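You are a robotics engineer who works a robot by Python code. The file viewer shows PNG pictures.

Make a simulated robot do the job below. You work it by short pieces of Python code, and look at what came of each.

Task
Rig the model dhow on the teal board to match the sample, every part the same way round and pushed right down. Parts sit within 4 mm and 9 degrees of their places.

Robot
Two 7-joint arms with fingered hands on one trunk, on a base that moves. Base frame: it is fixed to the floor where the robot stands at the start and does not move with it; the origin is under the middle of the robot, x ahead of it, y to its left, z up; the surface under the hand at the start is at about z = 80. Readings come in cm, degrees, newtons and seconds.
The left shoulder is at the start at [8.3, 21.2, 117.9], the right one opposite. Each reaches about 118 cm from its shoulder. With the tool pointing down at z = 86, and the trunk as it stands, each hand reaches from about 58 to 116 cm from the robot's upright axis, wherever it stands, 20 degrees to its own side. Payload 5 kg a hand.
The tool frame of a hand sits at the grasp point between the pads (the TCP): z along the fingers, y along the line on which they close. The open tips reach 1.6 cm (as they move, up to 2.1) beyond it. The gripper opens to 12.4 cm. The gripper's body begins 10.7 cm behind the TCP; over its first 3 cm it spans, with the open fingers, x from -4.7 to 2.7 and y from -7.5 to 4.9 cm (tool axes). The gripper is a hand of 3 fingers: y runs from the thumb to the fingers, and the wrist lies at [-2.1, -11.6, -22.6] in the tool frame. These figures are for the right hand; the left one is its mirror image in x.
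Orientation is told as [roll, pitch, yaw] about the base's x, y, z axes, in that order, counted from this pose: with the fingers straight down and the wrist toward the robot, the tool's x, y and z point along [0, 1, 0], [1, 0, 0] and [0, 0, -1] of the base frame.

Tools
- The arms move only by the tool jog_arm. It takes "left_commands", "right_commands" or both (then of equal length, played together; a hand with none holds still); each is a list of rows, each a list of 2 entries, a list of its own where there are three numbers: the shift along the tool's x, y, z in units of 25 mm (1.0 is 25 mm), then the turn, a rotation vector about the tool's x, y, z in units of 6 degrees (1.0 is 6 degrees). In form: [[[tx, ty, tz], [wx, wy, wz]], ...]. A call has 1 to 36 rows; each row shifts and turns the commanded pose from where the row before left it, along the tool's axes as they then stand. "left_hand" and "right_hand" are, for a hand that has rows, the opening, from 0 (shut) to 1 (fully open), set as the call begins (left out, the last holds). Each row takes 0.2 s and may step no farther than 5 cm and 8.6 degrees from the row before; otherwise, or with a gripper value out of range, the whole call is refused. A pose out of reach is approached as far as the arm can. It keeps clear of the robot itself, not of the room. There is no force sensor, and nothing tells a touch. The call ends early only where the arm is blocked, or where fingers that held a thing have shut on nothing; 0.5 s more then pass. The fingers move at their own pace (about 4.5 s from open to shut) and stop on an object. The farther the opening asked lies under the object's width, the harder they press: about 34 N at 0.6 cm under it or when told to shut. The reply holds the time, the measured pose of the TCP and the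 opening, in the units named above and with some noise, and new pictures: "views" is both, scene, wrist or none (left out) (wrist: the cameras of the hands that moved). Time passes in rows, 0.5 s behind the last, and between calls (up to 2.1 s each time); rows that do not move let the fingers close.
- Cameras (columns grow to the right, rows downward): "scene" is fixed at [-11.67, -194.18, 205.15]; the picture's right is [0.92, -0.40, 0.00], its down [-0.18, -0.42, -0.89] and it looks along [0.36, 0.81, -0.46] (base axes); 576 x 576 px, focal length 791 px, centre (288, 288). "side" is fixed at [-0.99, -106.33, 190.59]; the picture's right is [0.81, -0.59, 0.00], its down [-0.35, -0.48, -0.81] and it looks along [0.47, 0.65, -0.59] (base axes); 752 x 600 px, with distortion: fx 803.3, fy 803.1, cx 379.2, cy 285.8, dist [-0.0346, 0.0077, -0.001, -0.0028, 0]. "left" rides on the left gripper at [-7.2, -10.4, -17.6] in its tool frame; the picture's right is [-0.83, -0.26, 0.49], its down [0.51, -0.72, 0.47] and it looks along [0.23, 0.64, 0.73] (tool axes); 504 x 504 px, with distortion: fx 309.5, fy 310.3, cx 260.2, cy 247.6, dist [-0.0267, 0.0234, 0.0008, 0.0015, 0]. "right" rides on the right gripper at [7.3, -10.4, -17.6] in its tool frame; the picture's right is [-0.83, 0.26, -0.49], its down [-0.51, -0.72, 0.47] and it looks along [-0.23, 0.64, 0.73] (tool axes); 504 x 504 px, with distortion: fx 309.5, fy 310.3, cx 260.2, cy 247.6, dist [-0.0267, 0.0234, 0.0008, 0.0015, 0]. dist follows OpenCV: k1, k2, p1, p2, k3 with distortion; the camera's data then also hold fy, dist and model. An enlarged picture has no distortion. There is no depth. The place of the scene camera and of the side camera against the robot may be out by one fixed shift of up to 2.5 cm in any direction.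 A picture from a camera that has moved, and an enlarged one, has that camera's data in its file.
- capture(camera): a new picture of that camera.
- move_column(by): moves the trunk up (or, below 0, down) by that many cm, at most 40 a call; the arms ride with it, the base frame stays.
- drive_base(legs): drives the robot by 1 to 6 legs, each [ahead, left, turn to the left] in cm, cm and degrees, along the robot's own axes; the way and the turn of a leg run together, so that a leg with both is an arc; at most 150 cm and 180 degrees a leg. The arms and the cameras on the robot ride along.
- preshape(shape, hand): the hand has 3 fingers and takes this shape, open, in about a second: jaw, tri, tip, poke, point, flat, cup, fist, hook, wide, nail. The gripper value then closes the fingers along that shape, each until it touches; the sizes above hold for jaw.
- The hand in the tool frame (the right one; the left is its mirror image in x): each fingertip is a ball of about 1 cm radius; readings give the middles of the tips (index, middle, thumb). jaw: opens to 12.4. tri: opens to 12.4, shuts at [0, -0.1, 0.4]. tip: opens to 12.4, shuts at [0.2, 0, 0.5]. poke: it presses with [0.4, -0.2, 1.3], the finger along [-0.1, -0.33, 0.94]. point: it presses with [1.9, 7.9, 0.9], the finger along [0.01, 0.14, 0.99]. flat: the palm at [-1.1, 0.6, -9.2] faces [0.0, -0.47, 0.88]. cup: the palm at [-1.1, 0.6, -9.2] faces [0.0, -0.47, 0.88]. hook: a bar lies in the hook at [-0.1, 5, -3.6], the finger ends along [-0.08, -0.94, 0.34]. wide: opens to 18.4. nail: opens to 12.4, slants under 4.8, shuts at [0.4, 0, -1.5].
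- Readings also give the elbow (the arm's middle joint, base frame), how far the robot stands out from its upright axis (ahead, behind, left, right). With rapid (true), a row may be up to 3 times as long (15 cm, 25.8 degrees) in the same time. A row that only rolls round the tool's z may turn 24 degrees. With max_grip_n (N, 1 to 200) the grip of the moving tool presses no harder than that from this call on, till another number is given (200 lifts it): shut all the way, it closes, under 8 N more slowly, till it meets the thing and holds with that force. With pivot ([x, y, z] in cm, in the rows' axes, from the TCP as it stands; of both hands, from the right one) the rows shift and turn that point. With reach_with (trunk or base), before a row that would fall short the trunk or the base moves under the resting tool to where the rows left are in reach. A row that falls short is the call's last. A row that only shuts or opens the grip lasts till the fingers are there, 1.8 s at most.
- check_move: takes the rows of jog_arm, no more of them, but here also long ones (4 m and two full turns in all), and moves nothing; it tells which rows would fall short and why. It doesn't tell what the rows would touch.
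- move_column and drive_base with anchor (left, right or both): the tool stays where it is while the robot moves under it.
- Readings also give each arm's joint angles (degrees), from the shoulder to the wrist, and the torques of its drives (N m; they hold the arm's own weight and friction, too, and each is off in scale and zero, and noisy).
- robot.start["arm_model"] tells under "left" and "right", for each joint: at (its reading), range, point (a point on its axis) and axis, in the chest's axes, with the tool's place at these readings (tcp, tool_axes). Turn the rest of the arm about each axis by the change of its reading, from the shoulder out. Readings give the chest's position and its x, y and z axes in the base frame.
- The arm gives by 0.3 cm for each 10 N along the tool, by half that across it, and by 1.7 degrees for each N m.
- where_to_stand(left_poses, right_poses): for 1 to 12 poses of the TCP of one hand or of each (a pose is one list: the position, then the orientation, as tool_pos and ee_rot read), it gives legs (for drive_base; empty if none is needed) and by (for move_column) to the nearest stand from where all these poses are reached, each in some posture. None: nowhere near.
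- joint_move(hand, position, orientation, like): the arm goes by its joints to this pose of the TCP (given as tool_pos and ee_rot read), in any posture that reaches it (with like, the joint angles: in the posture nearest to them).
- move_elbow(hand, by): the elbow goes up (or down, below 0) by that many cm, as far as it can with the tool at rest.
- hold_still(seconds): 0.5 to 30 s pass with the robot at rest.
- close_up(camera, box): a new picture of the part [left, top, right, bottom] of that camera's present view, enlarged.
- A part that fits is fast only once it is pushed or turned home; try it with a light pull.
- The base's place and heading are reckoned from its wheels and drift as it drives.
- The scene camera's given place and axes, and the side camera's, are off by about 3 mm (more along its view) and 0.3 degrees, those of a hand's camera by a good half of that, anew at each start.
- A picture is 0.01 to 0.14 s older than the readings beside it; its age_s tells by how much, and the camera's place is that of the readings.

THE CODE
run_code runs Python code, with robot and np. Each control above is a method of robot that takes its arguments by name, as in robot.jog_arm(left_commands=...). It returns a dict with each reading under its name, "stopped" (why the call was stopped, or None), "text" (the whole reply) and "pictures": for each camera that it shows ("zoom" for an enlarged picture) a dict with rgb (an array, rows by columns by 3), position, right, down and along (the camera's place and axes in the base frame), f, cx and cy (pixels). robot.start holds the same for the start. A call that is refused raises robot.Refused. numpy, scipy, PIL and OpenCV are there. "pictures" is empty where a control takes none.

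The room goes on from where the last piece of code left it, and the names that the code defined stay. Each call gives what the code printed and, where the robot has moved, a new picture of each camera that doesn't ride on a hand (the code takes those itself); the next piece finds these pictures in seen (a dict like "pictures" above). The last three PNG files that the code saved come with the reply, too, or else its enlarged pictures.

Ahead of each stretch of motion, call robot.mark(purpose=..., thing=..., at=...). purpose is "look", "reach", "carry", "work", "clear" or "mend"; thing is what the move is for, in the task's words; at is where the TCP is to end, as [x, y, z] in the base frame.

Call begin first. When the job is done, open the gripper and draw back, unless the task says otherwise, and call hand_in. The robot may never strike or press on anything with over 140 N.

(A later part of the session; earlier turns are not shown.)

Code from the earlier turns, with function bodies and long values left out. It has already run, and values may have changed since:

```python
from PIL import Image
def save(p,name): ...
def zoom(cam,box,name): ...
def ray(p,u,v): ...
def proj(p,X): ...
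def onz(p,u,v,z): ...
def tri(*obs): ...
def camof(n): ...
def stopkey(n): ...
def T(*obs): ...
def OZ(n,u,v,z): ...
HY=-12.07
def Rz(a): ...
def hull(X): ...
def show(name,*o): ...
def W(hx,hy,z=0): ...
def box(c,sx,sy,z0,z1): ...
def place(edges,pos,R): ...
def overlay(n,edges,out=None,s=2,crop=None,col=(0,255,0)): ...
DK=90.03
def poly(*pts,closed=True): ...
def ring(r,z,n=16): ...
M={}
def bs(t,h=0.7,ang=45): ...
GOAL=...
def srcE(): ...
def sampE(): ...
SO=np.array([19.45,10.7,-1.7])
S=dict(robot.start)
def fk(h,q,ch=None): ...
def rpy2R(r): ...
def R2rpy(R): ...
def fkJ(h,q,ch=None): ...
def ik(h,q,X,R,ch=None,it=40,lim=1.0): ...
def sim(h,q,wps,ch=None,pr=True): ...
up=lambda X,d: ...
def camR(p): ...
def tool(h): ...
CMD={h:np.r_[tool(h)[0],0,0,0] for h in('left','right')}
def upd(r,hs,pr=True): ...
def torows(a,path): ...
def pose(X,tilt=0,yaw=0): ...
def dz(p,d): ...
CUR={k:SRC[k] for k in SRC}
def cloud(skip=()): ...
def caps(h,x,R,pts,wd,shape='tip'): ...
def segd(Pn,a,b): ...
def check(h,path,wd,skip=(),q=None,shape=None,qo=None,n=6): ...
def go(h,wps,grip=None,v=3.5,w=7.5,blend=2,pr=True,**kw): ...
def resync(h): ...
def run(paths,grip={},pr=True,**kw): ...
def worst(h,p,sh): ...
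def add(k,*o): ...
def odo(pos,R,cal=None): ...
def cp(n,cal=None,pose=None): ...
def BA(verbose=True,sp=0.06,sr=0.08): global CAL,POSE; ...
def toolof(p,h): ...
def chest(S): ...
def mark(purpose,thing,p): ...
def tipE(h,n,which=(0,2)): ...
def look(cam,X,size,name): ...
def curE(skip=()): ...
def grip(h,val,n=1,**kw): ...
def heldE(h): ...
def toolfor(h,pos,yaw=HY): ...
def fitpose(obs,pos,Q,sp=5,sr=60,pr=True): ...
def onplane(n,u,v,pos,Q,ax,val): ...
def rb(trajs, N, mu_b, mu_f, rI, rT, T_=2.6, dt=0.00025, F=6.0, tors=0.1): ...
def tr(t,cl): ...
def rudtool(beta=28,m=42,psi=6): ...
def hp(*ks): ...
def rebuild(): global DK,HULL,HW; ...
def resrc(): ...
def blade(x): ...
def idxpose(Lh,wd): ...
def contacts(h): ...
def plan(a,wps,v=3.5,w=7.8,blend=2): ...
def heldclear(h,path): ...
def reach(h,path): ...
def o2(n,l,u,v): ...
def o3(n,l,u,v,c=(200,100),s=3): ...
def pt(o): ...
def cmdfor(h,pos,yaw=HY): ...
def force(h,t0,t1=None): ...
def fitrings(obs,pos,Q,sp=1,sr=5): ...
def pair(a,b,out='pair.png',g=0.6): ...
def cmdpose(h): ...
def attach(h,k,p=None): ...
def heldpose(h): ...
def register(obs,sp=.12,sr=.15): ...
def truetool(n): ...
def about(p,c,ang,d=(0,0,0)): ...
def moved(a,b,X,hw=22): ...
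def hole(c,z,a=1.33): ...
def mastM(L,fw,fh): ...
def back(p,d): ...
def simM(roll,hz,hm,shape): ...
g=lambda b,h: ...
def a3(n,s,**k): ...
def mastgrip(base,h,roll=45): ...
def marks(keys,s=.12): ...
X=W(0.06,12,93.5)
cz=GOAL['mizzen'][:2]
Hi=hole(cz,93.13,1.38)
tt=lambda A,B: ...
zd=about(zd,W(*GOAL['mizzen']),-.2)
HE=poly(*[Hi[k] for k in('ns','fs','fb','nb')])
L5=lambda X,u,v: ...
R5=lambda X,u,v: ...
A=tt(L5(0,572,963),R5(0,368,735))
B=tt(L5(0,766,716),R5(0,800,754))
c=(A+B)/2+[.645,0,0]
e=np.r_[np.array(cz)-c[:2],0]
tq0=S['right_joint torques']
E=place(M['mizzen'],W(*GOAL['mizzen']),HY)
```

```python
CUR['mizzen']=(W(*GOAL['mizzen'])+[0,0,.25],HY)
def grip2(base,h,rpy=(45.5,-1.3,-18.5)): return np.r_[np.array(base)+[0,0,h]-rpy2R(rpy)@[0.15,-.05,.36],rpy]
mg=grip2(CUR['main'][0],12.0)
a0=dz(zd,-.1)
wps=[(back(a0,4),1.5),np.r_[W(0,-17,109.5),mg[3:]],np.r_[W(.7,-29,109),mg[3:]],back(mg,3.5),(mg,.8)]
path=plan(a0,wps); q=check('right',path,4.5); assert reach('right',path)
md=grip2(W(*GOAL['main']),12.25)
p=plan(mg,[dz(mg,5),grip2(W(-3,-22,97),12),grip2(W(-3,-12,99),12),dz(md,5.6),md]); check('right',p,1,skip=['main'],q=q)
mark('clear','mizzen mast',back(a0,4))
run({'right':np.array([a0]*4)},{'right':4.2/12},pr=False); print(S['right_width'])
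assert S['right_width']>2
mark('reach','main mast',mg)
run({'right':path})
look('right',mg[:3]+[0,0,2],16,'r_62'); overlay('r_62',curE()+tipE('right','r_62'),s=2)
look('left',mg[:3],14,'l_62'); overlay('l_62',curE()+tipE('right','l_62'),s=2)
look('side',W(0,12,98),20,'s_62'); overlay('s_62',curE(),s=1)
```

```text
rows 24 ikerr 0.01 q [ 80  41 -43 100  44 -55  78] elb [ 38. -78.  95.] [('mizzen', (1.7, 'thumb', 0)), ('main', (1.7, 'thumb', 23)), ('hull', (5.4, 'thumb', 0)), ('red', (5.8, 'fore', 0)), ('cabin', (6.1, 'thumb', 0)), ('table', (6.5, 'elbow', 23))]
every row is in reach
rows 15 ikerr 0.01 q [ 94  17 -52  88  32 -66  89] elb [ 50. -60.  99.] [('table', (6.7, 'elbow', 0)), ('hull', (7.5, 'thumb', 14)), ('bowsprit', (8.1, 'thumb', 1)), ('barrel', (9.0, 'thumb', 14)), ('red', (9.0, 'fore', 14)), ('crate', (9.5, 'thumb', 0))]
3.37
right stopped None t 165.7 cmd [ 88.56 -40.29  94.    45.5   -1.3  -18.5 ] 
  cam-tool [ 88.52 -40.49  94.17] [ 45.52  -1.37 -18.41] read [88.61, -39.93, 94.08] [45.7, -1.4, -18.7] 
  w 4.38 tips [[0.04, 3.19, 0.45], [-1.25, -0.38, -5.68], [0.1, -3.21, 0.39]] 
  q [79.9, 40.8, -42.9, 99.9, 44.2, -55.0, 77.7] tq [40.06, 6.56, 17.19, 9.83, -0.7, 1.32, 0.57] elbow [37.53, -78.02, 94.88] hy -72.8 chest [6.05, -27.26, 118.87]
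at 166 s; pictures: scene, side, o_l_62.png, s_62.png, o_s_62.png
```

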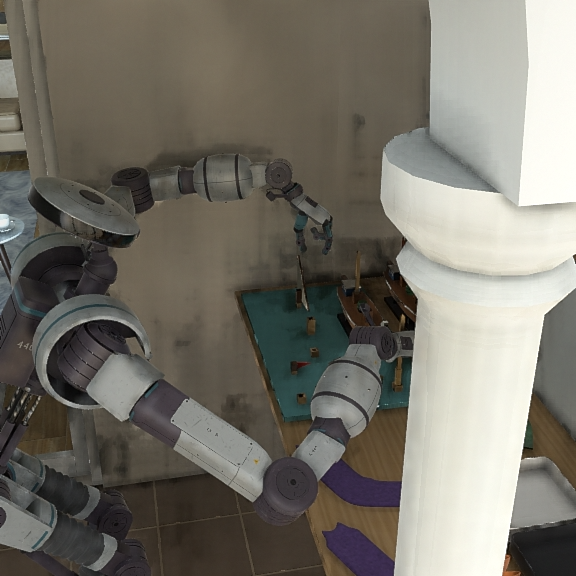

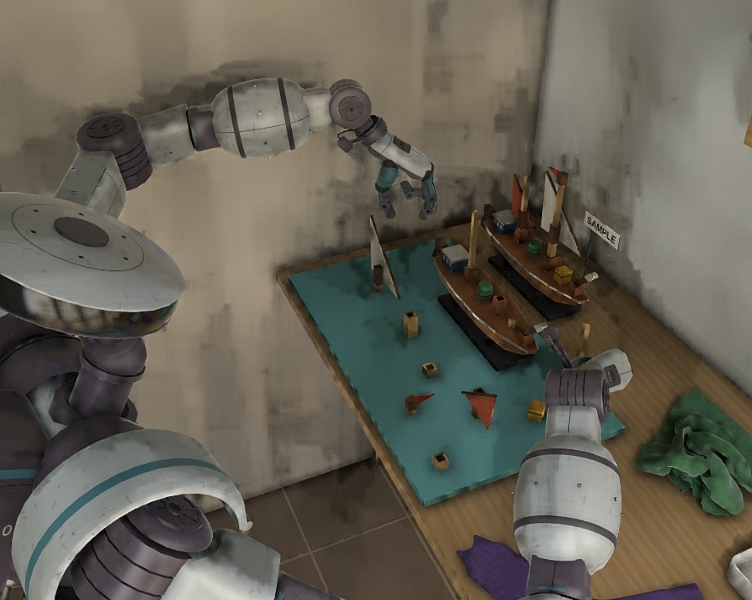

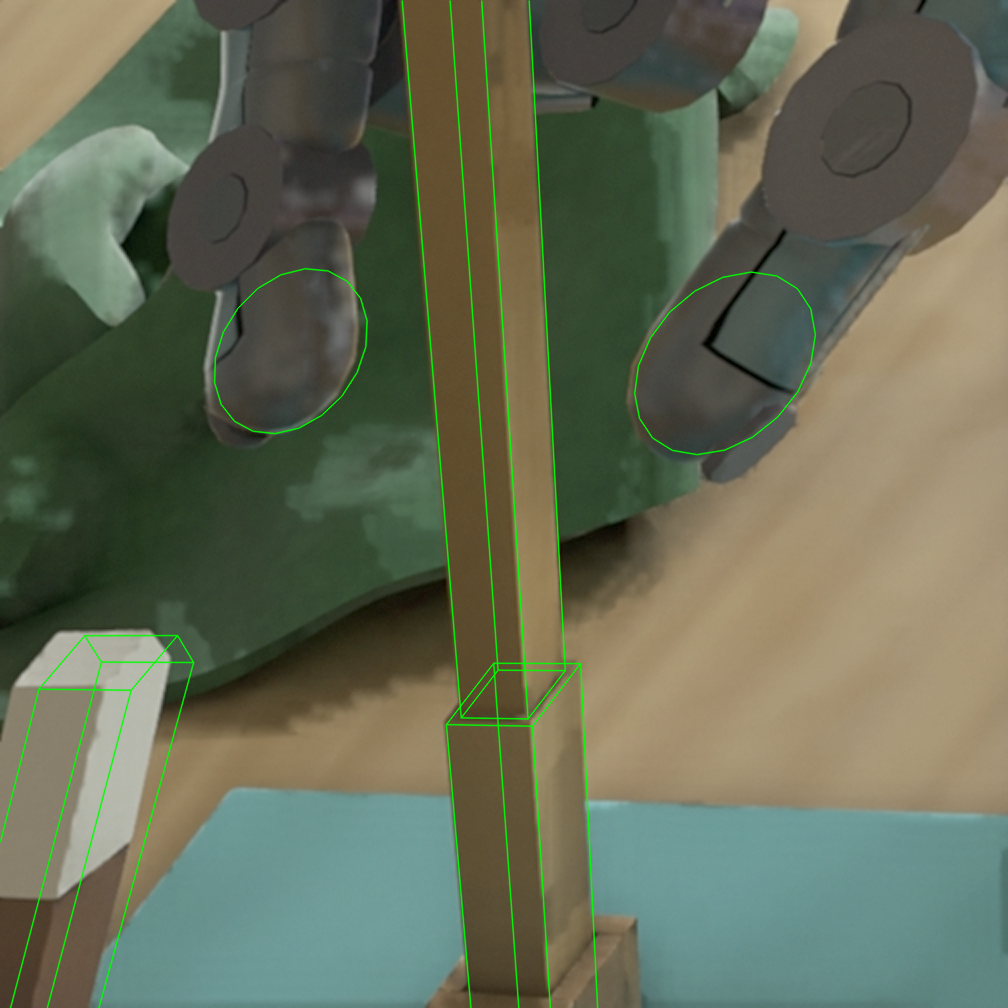

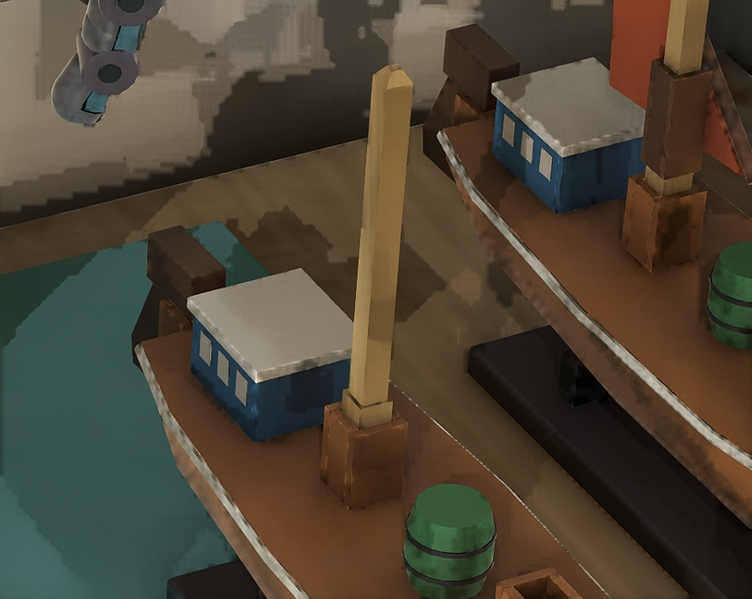

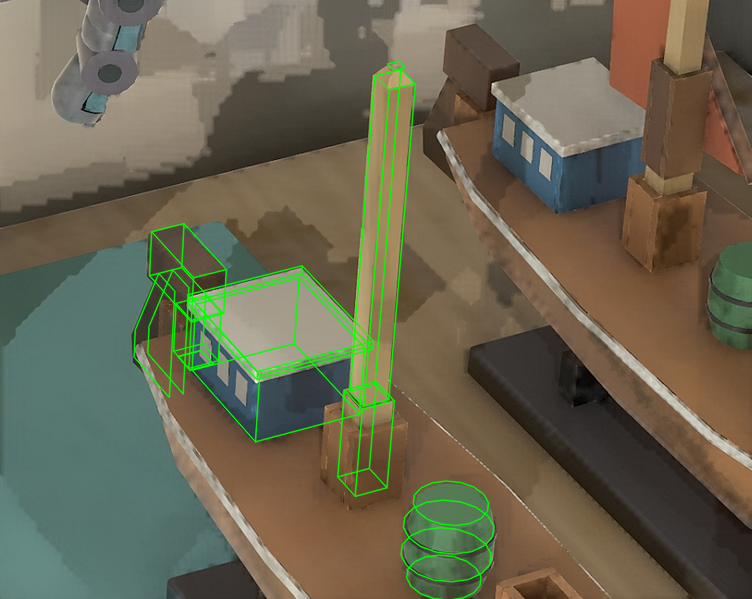

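```python
grip('right',0,max_grip_n=10,pr=False)
if S['right_width']>1.2: grip('right',0,pr=False)
print(S['right_width'],S['right_fingertips'])
look('right',mg[:3]+[0,0,2],16,'r_63'); look('left',mg[:3],14,'l_63'); pair('r_62','r_63'); overlay('l_63',curE()+tipE('right','l_63'),s=2); overlay('r_63',curE(),s=2)
```

```text
0.74 [[0.31, 1.34, 0.5], [-1.34, -0.4, -6.4], [0.05, -1.14, 0.32]]
at 168 s; pictures: scene, side, pair.png, o_l_63.png, o_r_63.png
```

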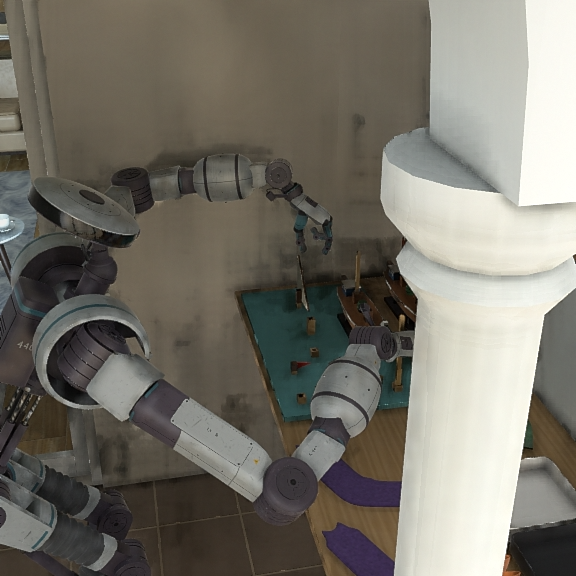

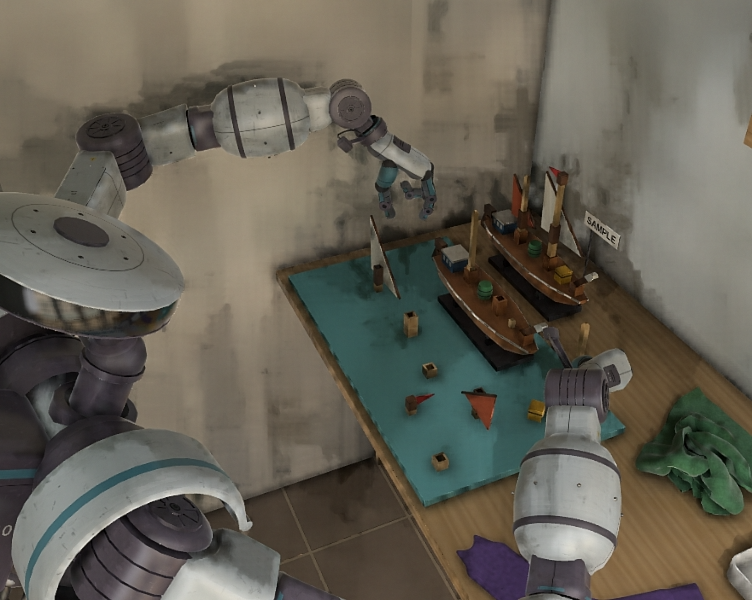

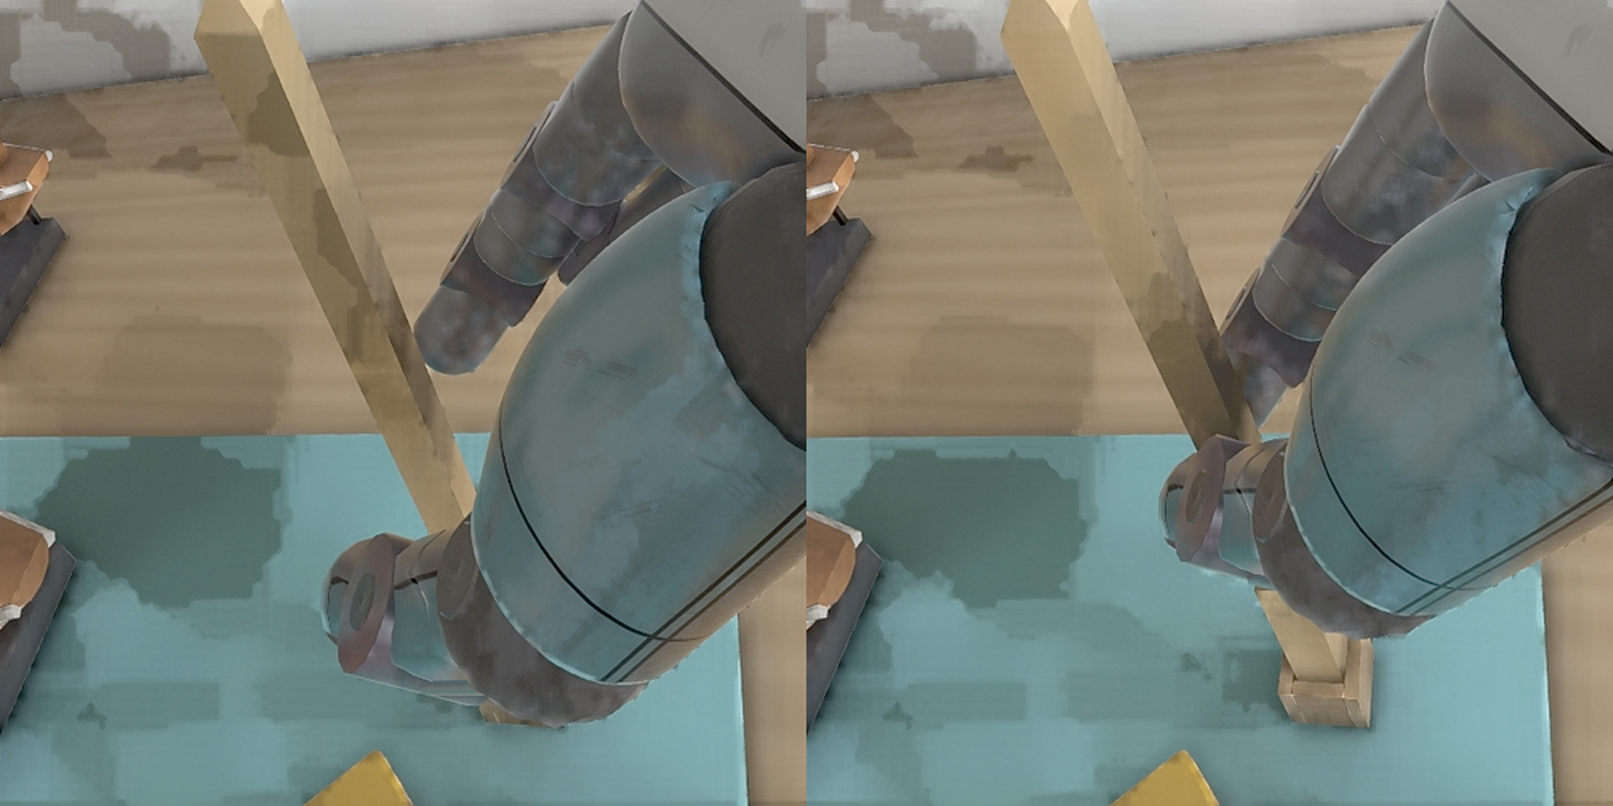

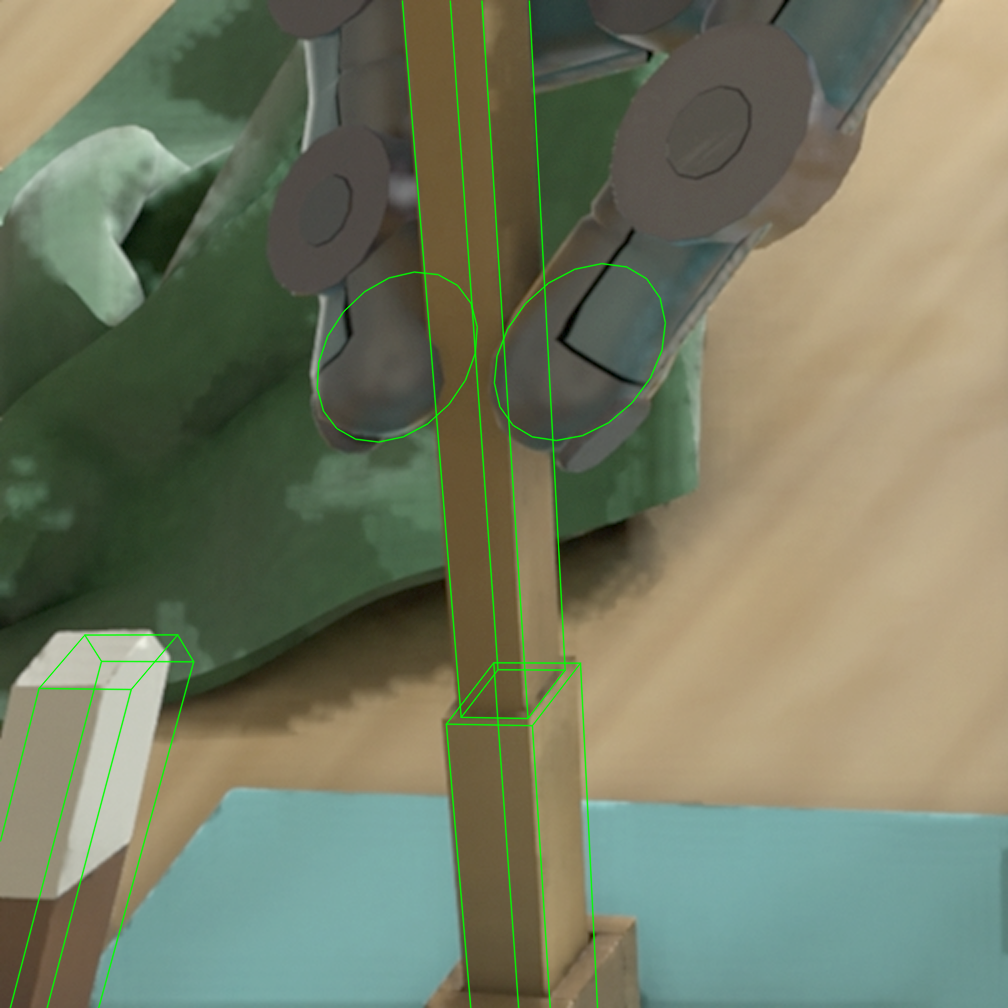

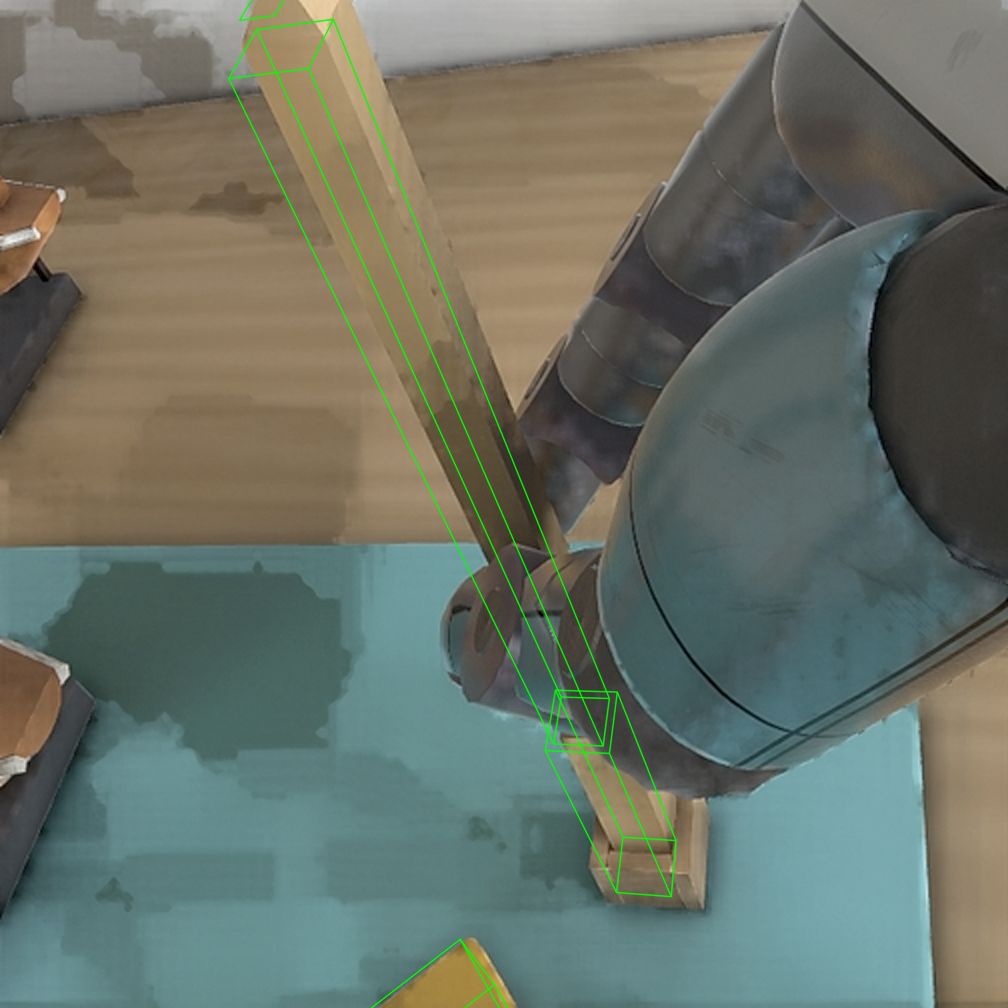

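```python
attach('right','main',(CUR['main'][0]+Rz(HY)@[.1,0,0],HY))
md=toolfor('right',W(*GOAL['main'])); hov=dz(md,3.6+.9)
wps=[(dz(mg,3),.8),dz(mg,7),grip2(W(-1.5,-23,96),12),grip2(W(-3,-16,99.5),12),grip2(W(-1.5,-4,98),12),(dz(hov,1),2),(hov,.8)]
path=plan(CMD['right'],wps,v=3); check('right',path,1,skip=['main']); heldclear('right',path); assert reach('right',path)
mark('carry','main mast',md)
run({'right':path})
X=W(0.07,0.08,93.8)
look('left',X+[0,0,1],5,'l_64'); look('right',X,5,'r_64'); look('left',X+[0,0,14],22,'l_64b'); look('right',CMD['right'][:3]+[0,0,3],16,'r_64b'); look('side',X+[0,0,22],10,'s_64')
overlay('l_64',[],s=5,crop=(150,120,400,400)); overlay('r_64',[],s=5,crop=(130,120,380,400))
ims=[]
for n in('l_64b','r_64b'): overlay(n,heldE('right'),out='t.png',s=2); ims.append(np.array(Image.open('t.png')))
import os; os.remove('t.png'); Image.fromarray(np.hstack(ims)).save('two.png')
```

```text
held [-8.4  -0.22  8.78] at hull [  1.13 -24.87  81.85] tilt [-0.  0.  0.]
rows 21 ikerr 0.02 q [ 98  16 -51  88  34 -69  89] elb [ 52. -60. 101.] [('table', (6.6, 'elbow', 0)), ('bowsprit', (8.2, 'thumb', 4)), ('crate', (8.8, 'thumb', 0)), ('mizzen', (10.3, 'thumb', 19)), ('hull', (10.9, 'thumb', 0)), ('red', (12.0, 'fore', 20))]
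held clear [('hull', (1.0, 20)), ('bowsprit', (2.3, 11)), ('crate', (3.5, 3)), ('barrel', (4.2, 20))]
every row is in reach
right stopped None t 172.7 cmd [ 92.73 -15.66 106.52  45.5   -1.3  -18.5 ] 
  cam-tool [ 92.51 -15.68 106.46] [ 45.47  -1.31 -18.37] read [92.62, -15.12, 106.47] [45.4, -1.3, -18.5] 
  w 0.84 tips [[0.31, 1.34, 0.5], [-1.22, -0.22, -7.19], [0.05, -1.14, 0.32]] 
  q [97.3, 16.2, -50.8, 88.1, 33.8, -68.7, 88.5] tq [48.74, -3.67, 15.38, 9.15, -1.06, 1.31, 0.5] elbow [50.98, -59.44, 100.82] hy -51.8 chest [6.04, -27.25, 118.93]
at 173 s; pictures: scene, side, s_64.png, o_l_64.png, o_r_64.png
```

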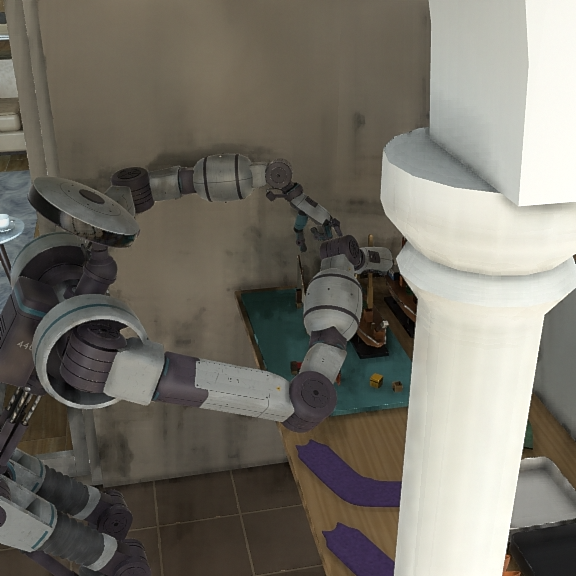

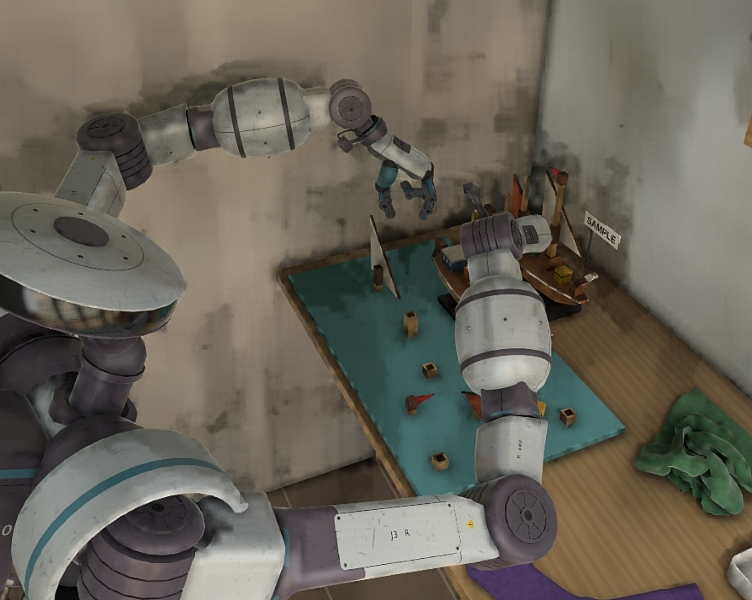

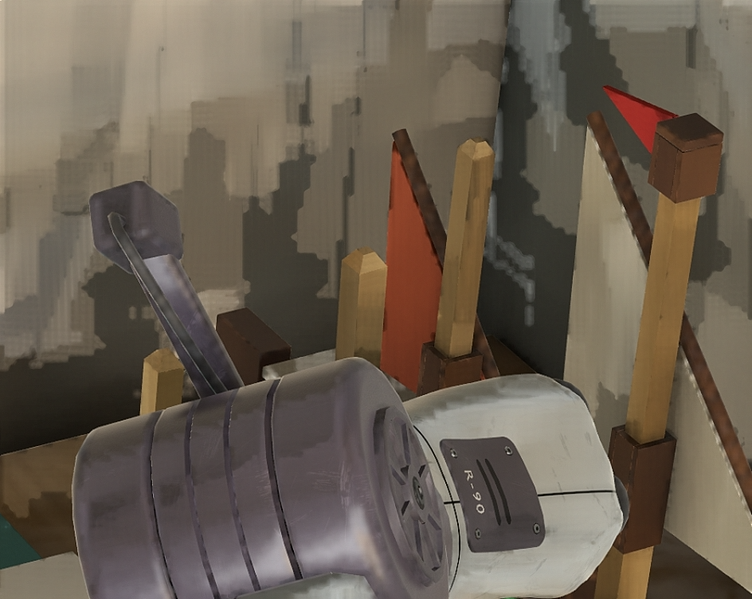

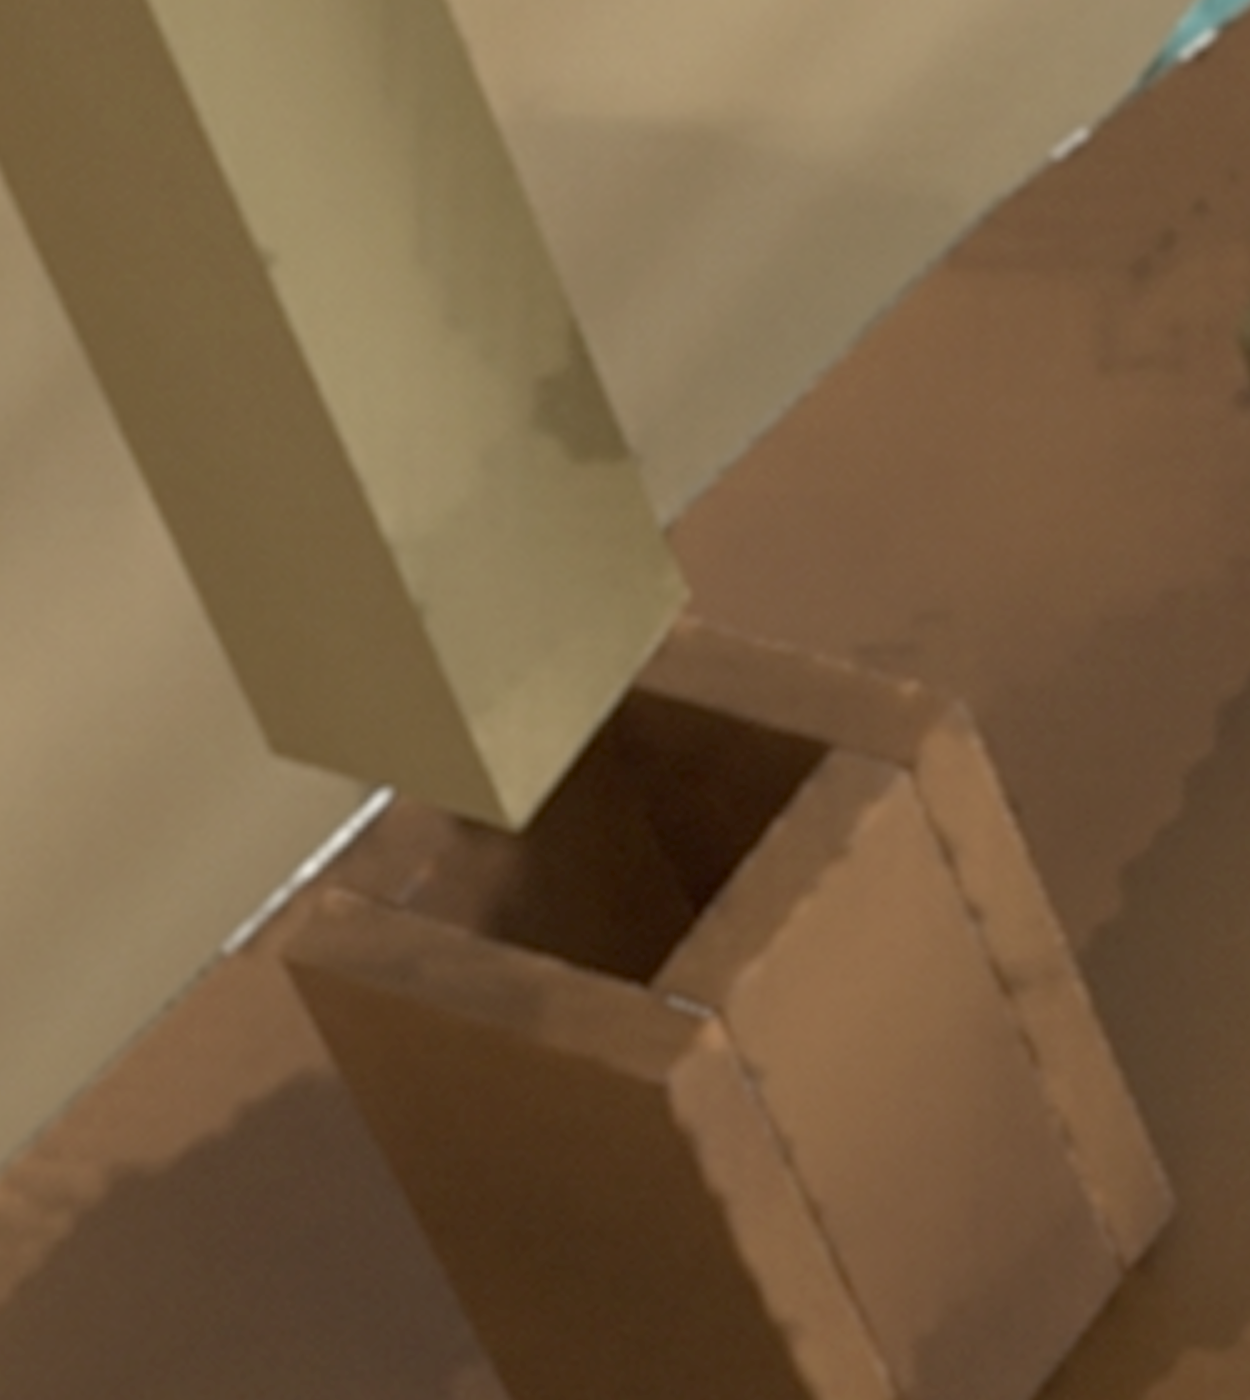

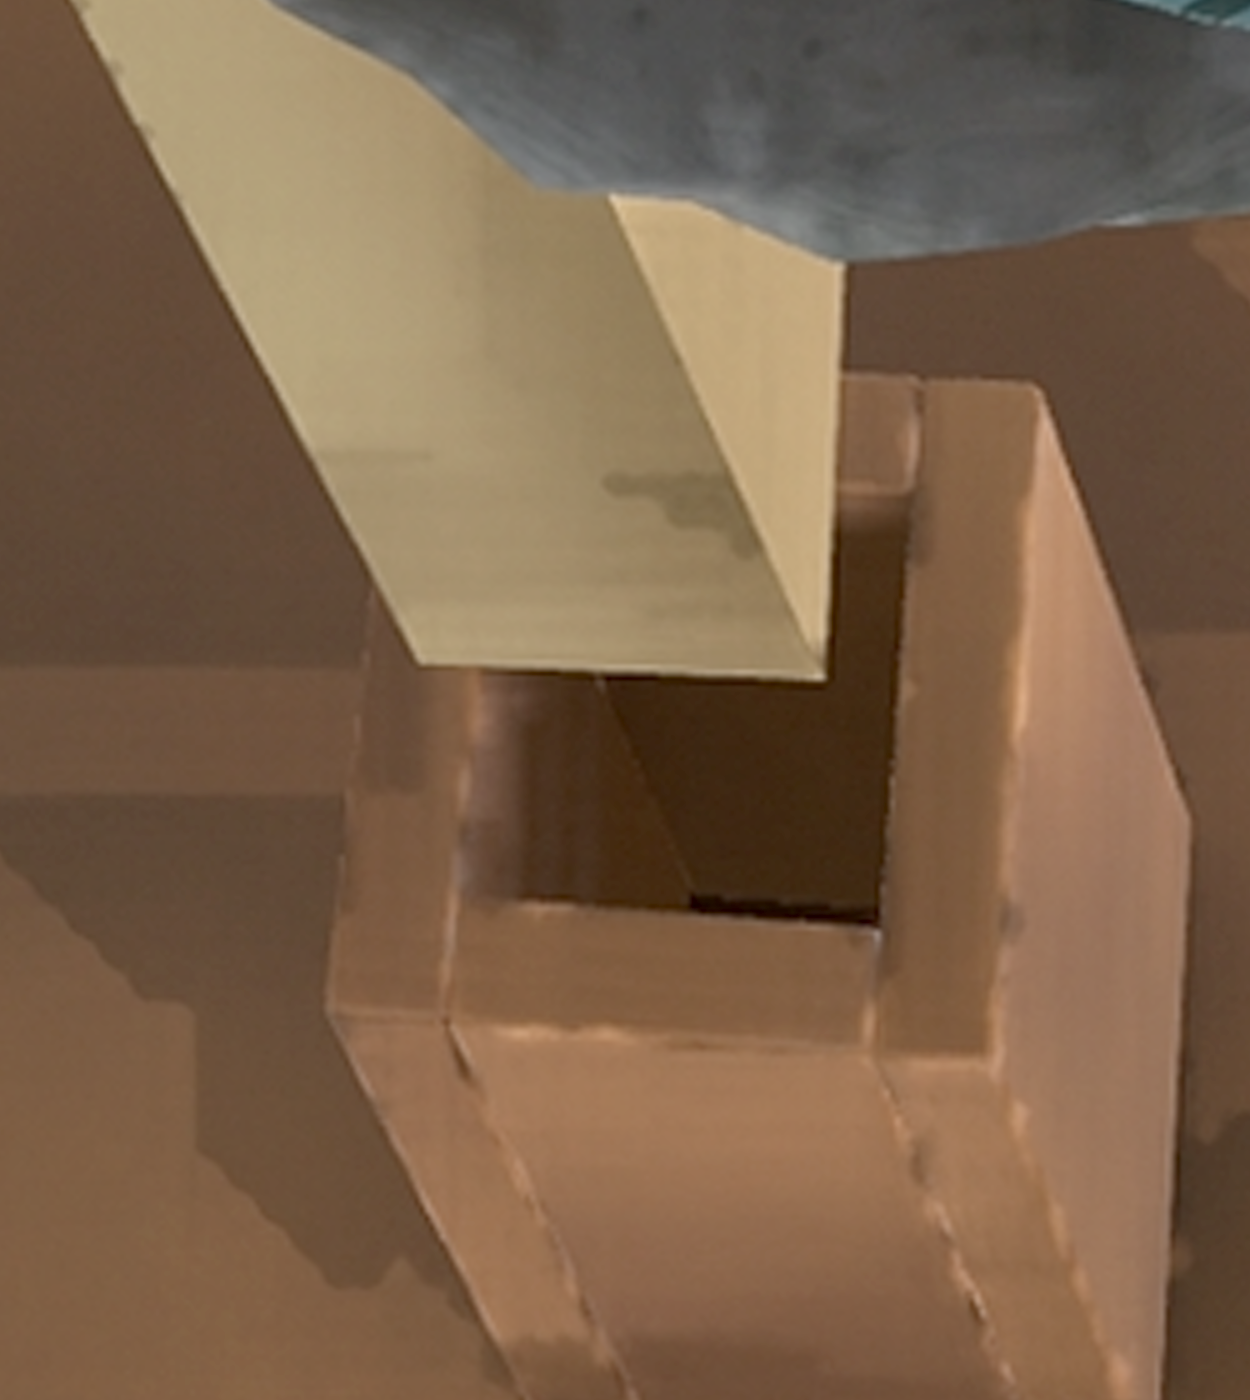

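```python
cm_=GOAL['main'][:2]; Hi=hole(cm_,93.45,1.38); Ho=hole(cm_,93.45,2.16)
L5=lambda X,u,v:o3('l_64',X,u,v,(150,120),5); R5=lambda X,u,v:o3('r_64',X,u,v,(130,120),5)
register([L5(Hi['ns'],648,988),L5(Hi['nb'],833,742),L5(Ho['ns'],668,1082),L5(Ho['nb'],962,702),L5(Ho['fs'],282,957)]*3)
register([R5(Hi['ns'],458,897),R5(Hi['nb'],878,926),R5(Hi['fb'],912,496),R5(Ho['ns'],328,1012),R5(Ho['nb'],995,1062),R5(Ho['fb'],1040,385)]*3)
A=tt(L5(0,516,832),R5(0,420,663)); B=tt(L5(0,690,596),R5(0,826,682)); c=(A+B)/2+[.645,0,0]; print(A,B,c,cm_)
a=.645
obs=[L5((-a,a,0),516,832),L5((-a,-a,0),690,596),L5((a,a,0),271,750),R5((-a,a,0),420,663),R5((-a,-a,0),826,682)]
print(proj(cp('s_64'),heldpose('right')[0]+[0,0,23.4]))
Image.open('two.png').save('two2.png')
```

```text
reg [-0.    0.1  -0.04  0.11  0.01  0.04] [0.5 1.1 0.6 1.  1.3 0.5 1.1 0.6 1.  1.3 0.5 1.1 0.6 1.  1.3]
reg [-0.01  0.14 -0.    0.12  0.01  0.03] [0.5 0.5 0.2 0.4 0.5 0.6 0.5 0.5 0.2 0.4 0.5 0.6 0.5 0.5 0.2 0.4 0.5 0.6]
[-0.26  0.77 94.35] [-0.22 -0.54 94.35] [ 0.41  0.12 94.35] (np.float64(0.06004717555663123), np.float64(0.09321867727960645))
[380.83 244.05]
at 173 s; pictures: none, as the robot has not moved
```

```python
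for n in('l_64b','r_64b'): overlay(n,heldE('right'),s=2)
```

```text
at 173 s; pictures: o_l_64b.png, o_r_64b.png
```

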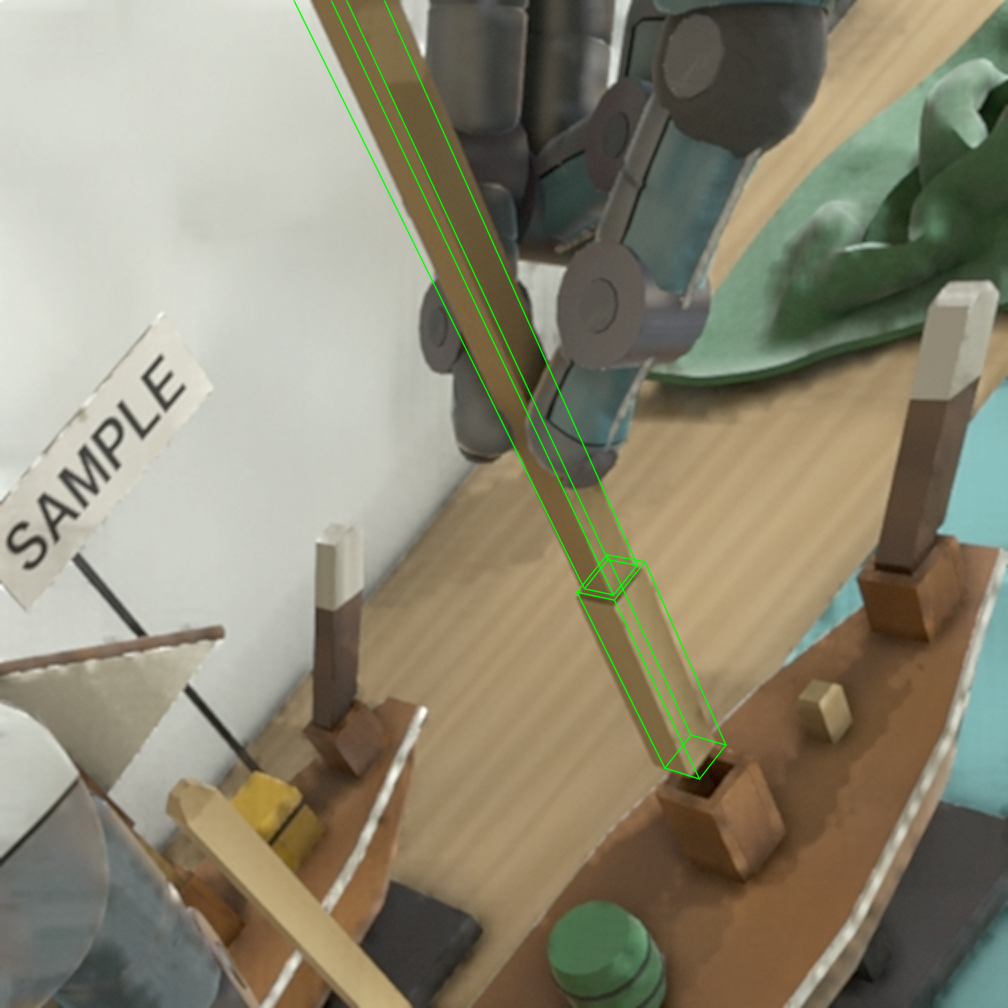

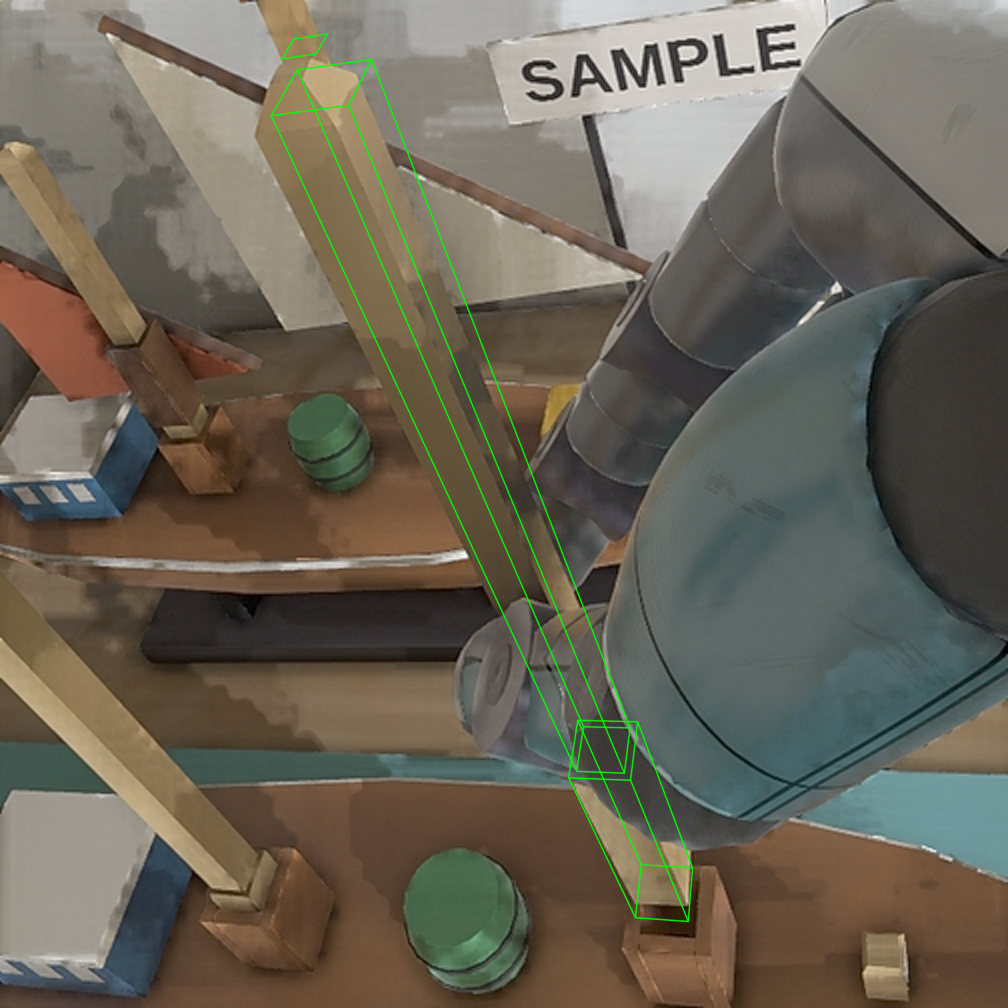

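```python
top=[('s_64',(0,0,23.4),364,252)]*2+[o2('r_64b',(-.5,.5,22.85),256,134),o2('r_64b',(-.5,-.5,22.85),336,125),o2('r_64b',(.5,-.5,22.85),360,77)]
p1,Q1=fitpose(obs*3+top,*heldpose('right'),sp=.5,sr=8)
attach('right','main',(p1,Q1)); md=toolfor('right',W(*GOAL['main'])); print(md); contacts('right')
go('right',[dz(md,3.57+.35)],v=.3,w=1,blend=1)
look('left',X+[0,0,1],5,'l_65'); look('right',X,5,'r_65')
overlay('l_65',[],s=5,crop=(150,180,400,400)); overlay('r_65',[],s=5,crop=(130,180,380,400))
```

```text
shift [ 0.34 -0.03  0.02] turn [-0.34 -2.12  1.18] sd [0.01 0.01 0.02 0.09 0.14 0.79] px [0.9 0.2 0.8 0.4 1.1 0.9 0.2 0.8 0.4 1.1 0.9 0.2 0.8 0.4 1.1 4.8 4.8 4.
 3.1 1.5]
held [-8.34  0.11  8.82] at hull [ 0.4   0.13 94.4 ] tilt [ 0.13 -2.14  1.19]
[ 92.83 -15.69 102.01  45.13   0.81 -19.68]
tips in part frame [array([ 1.42,  0.01, 11.98]), array([-0.93, -6.26, 16.34]), array([-1.08,  0.03, 11.96])]
tool axes in part frame (cols)
 [[ 0.1   0.99  0.08]
 [ 0.7  -0.13  0.7 ]
 [ 0.71 -0.01 -0.71]]
right stopped None t 173.9 cmd [ 92.83 -15.69 105.93  45.13   0.81 -19.68] 
  cam-tool [ 92.76 -15.68 105.92] [ 45.25   0.78 -19.64] read [92.83, -15.21, 106.05] [45.2, 0.7, -19.8] 
  w 0.84 tips [[0.31, 1.34, 0.5], [-1.22, -0.22, -7.19], [0.05, -1.14, 0.32]] 
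  q [97.7, 15.9, -51.3, 87.3, 34.5, -69.8, 90.1] tq [50.52, -5.31, 15.08, 9.66, -1.09, 1.11, 0.48] elbow [51.19, -59.18, 100.97] hy -51.5 chest [6.04, -27.25, 118.93]
at 174 s; pictures: scene, side, r_65.png, o_l_65.png, o_r_65.png
```

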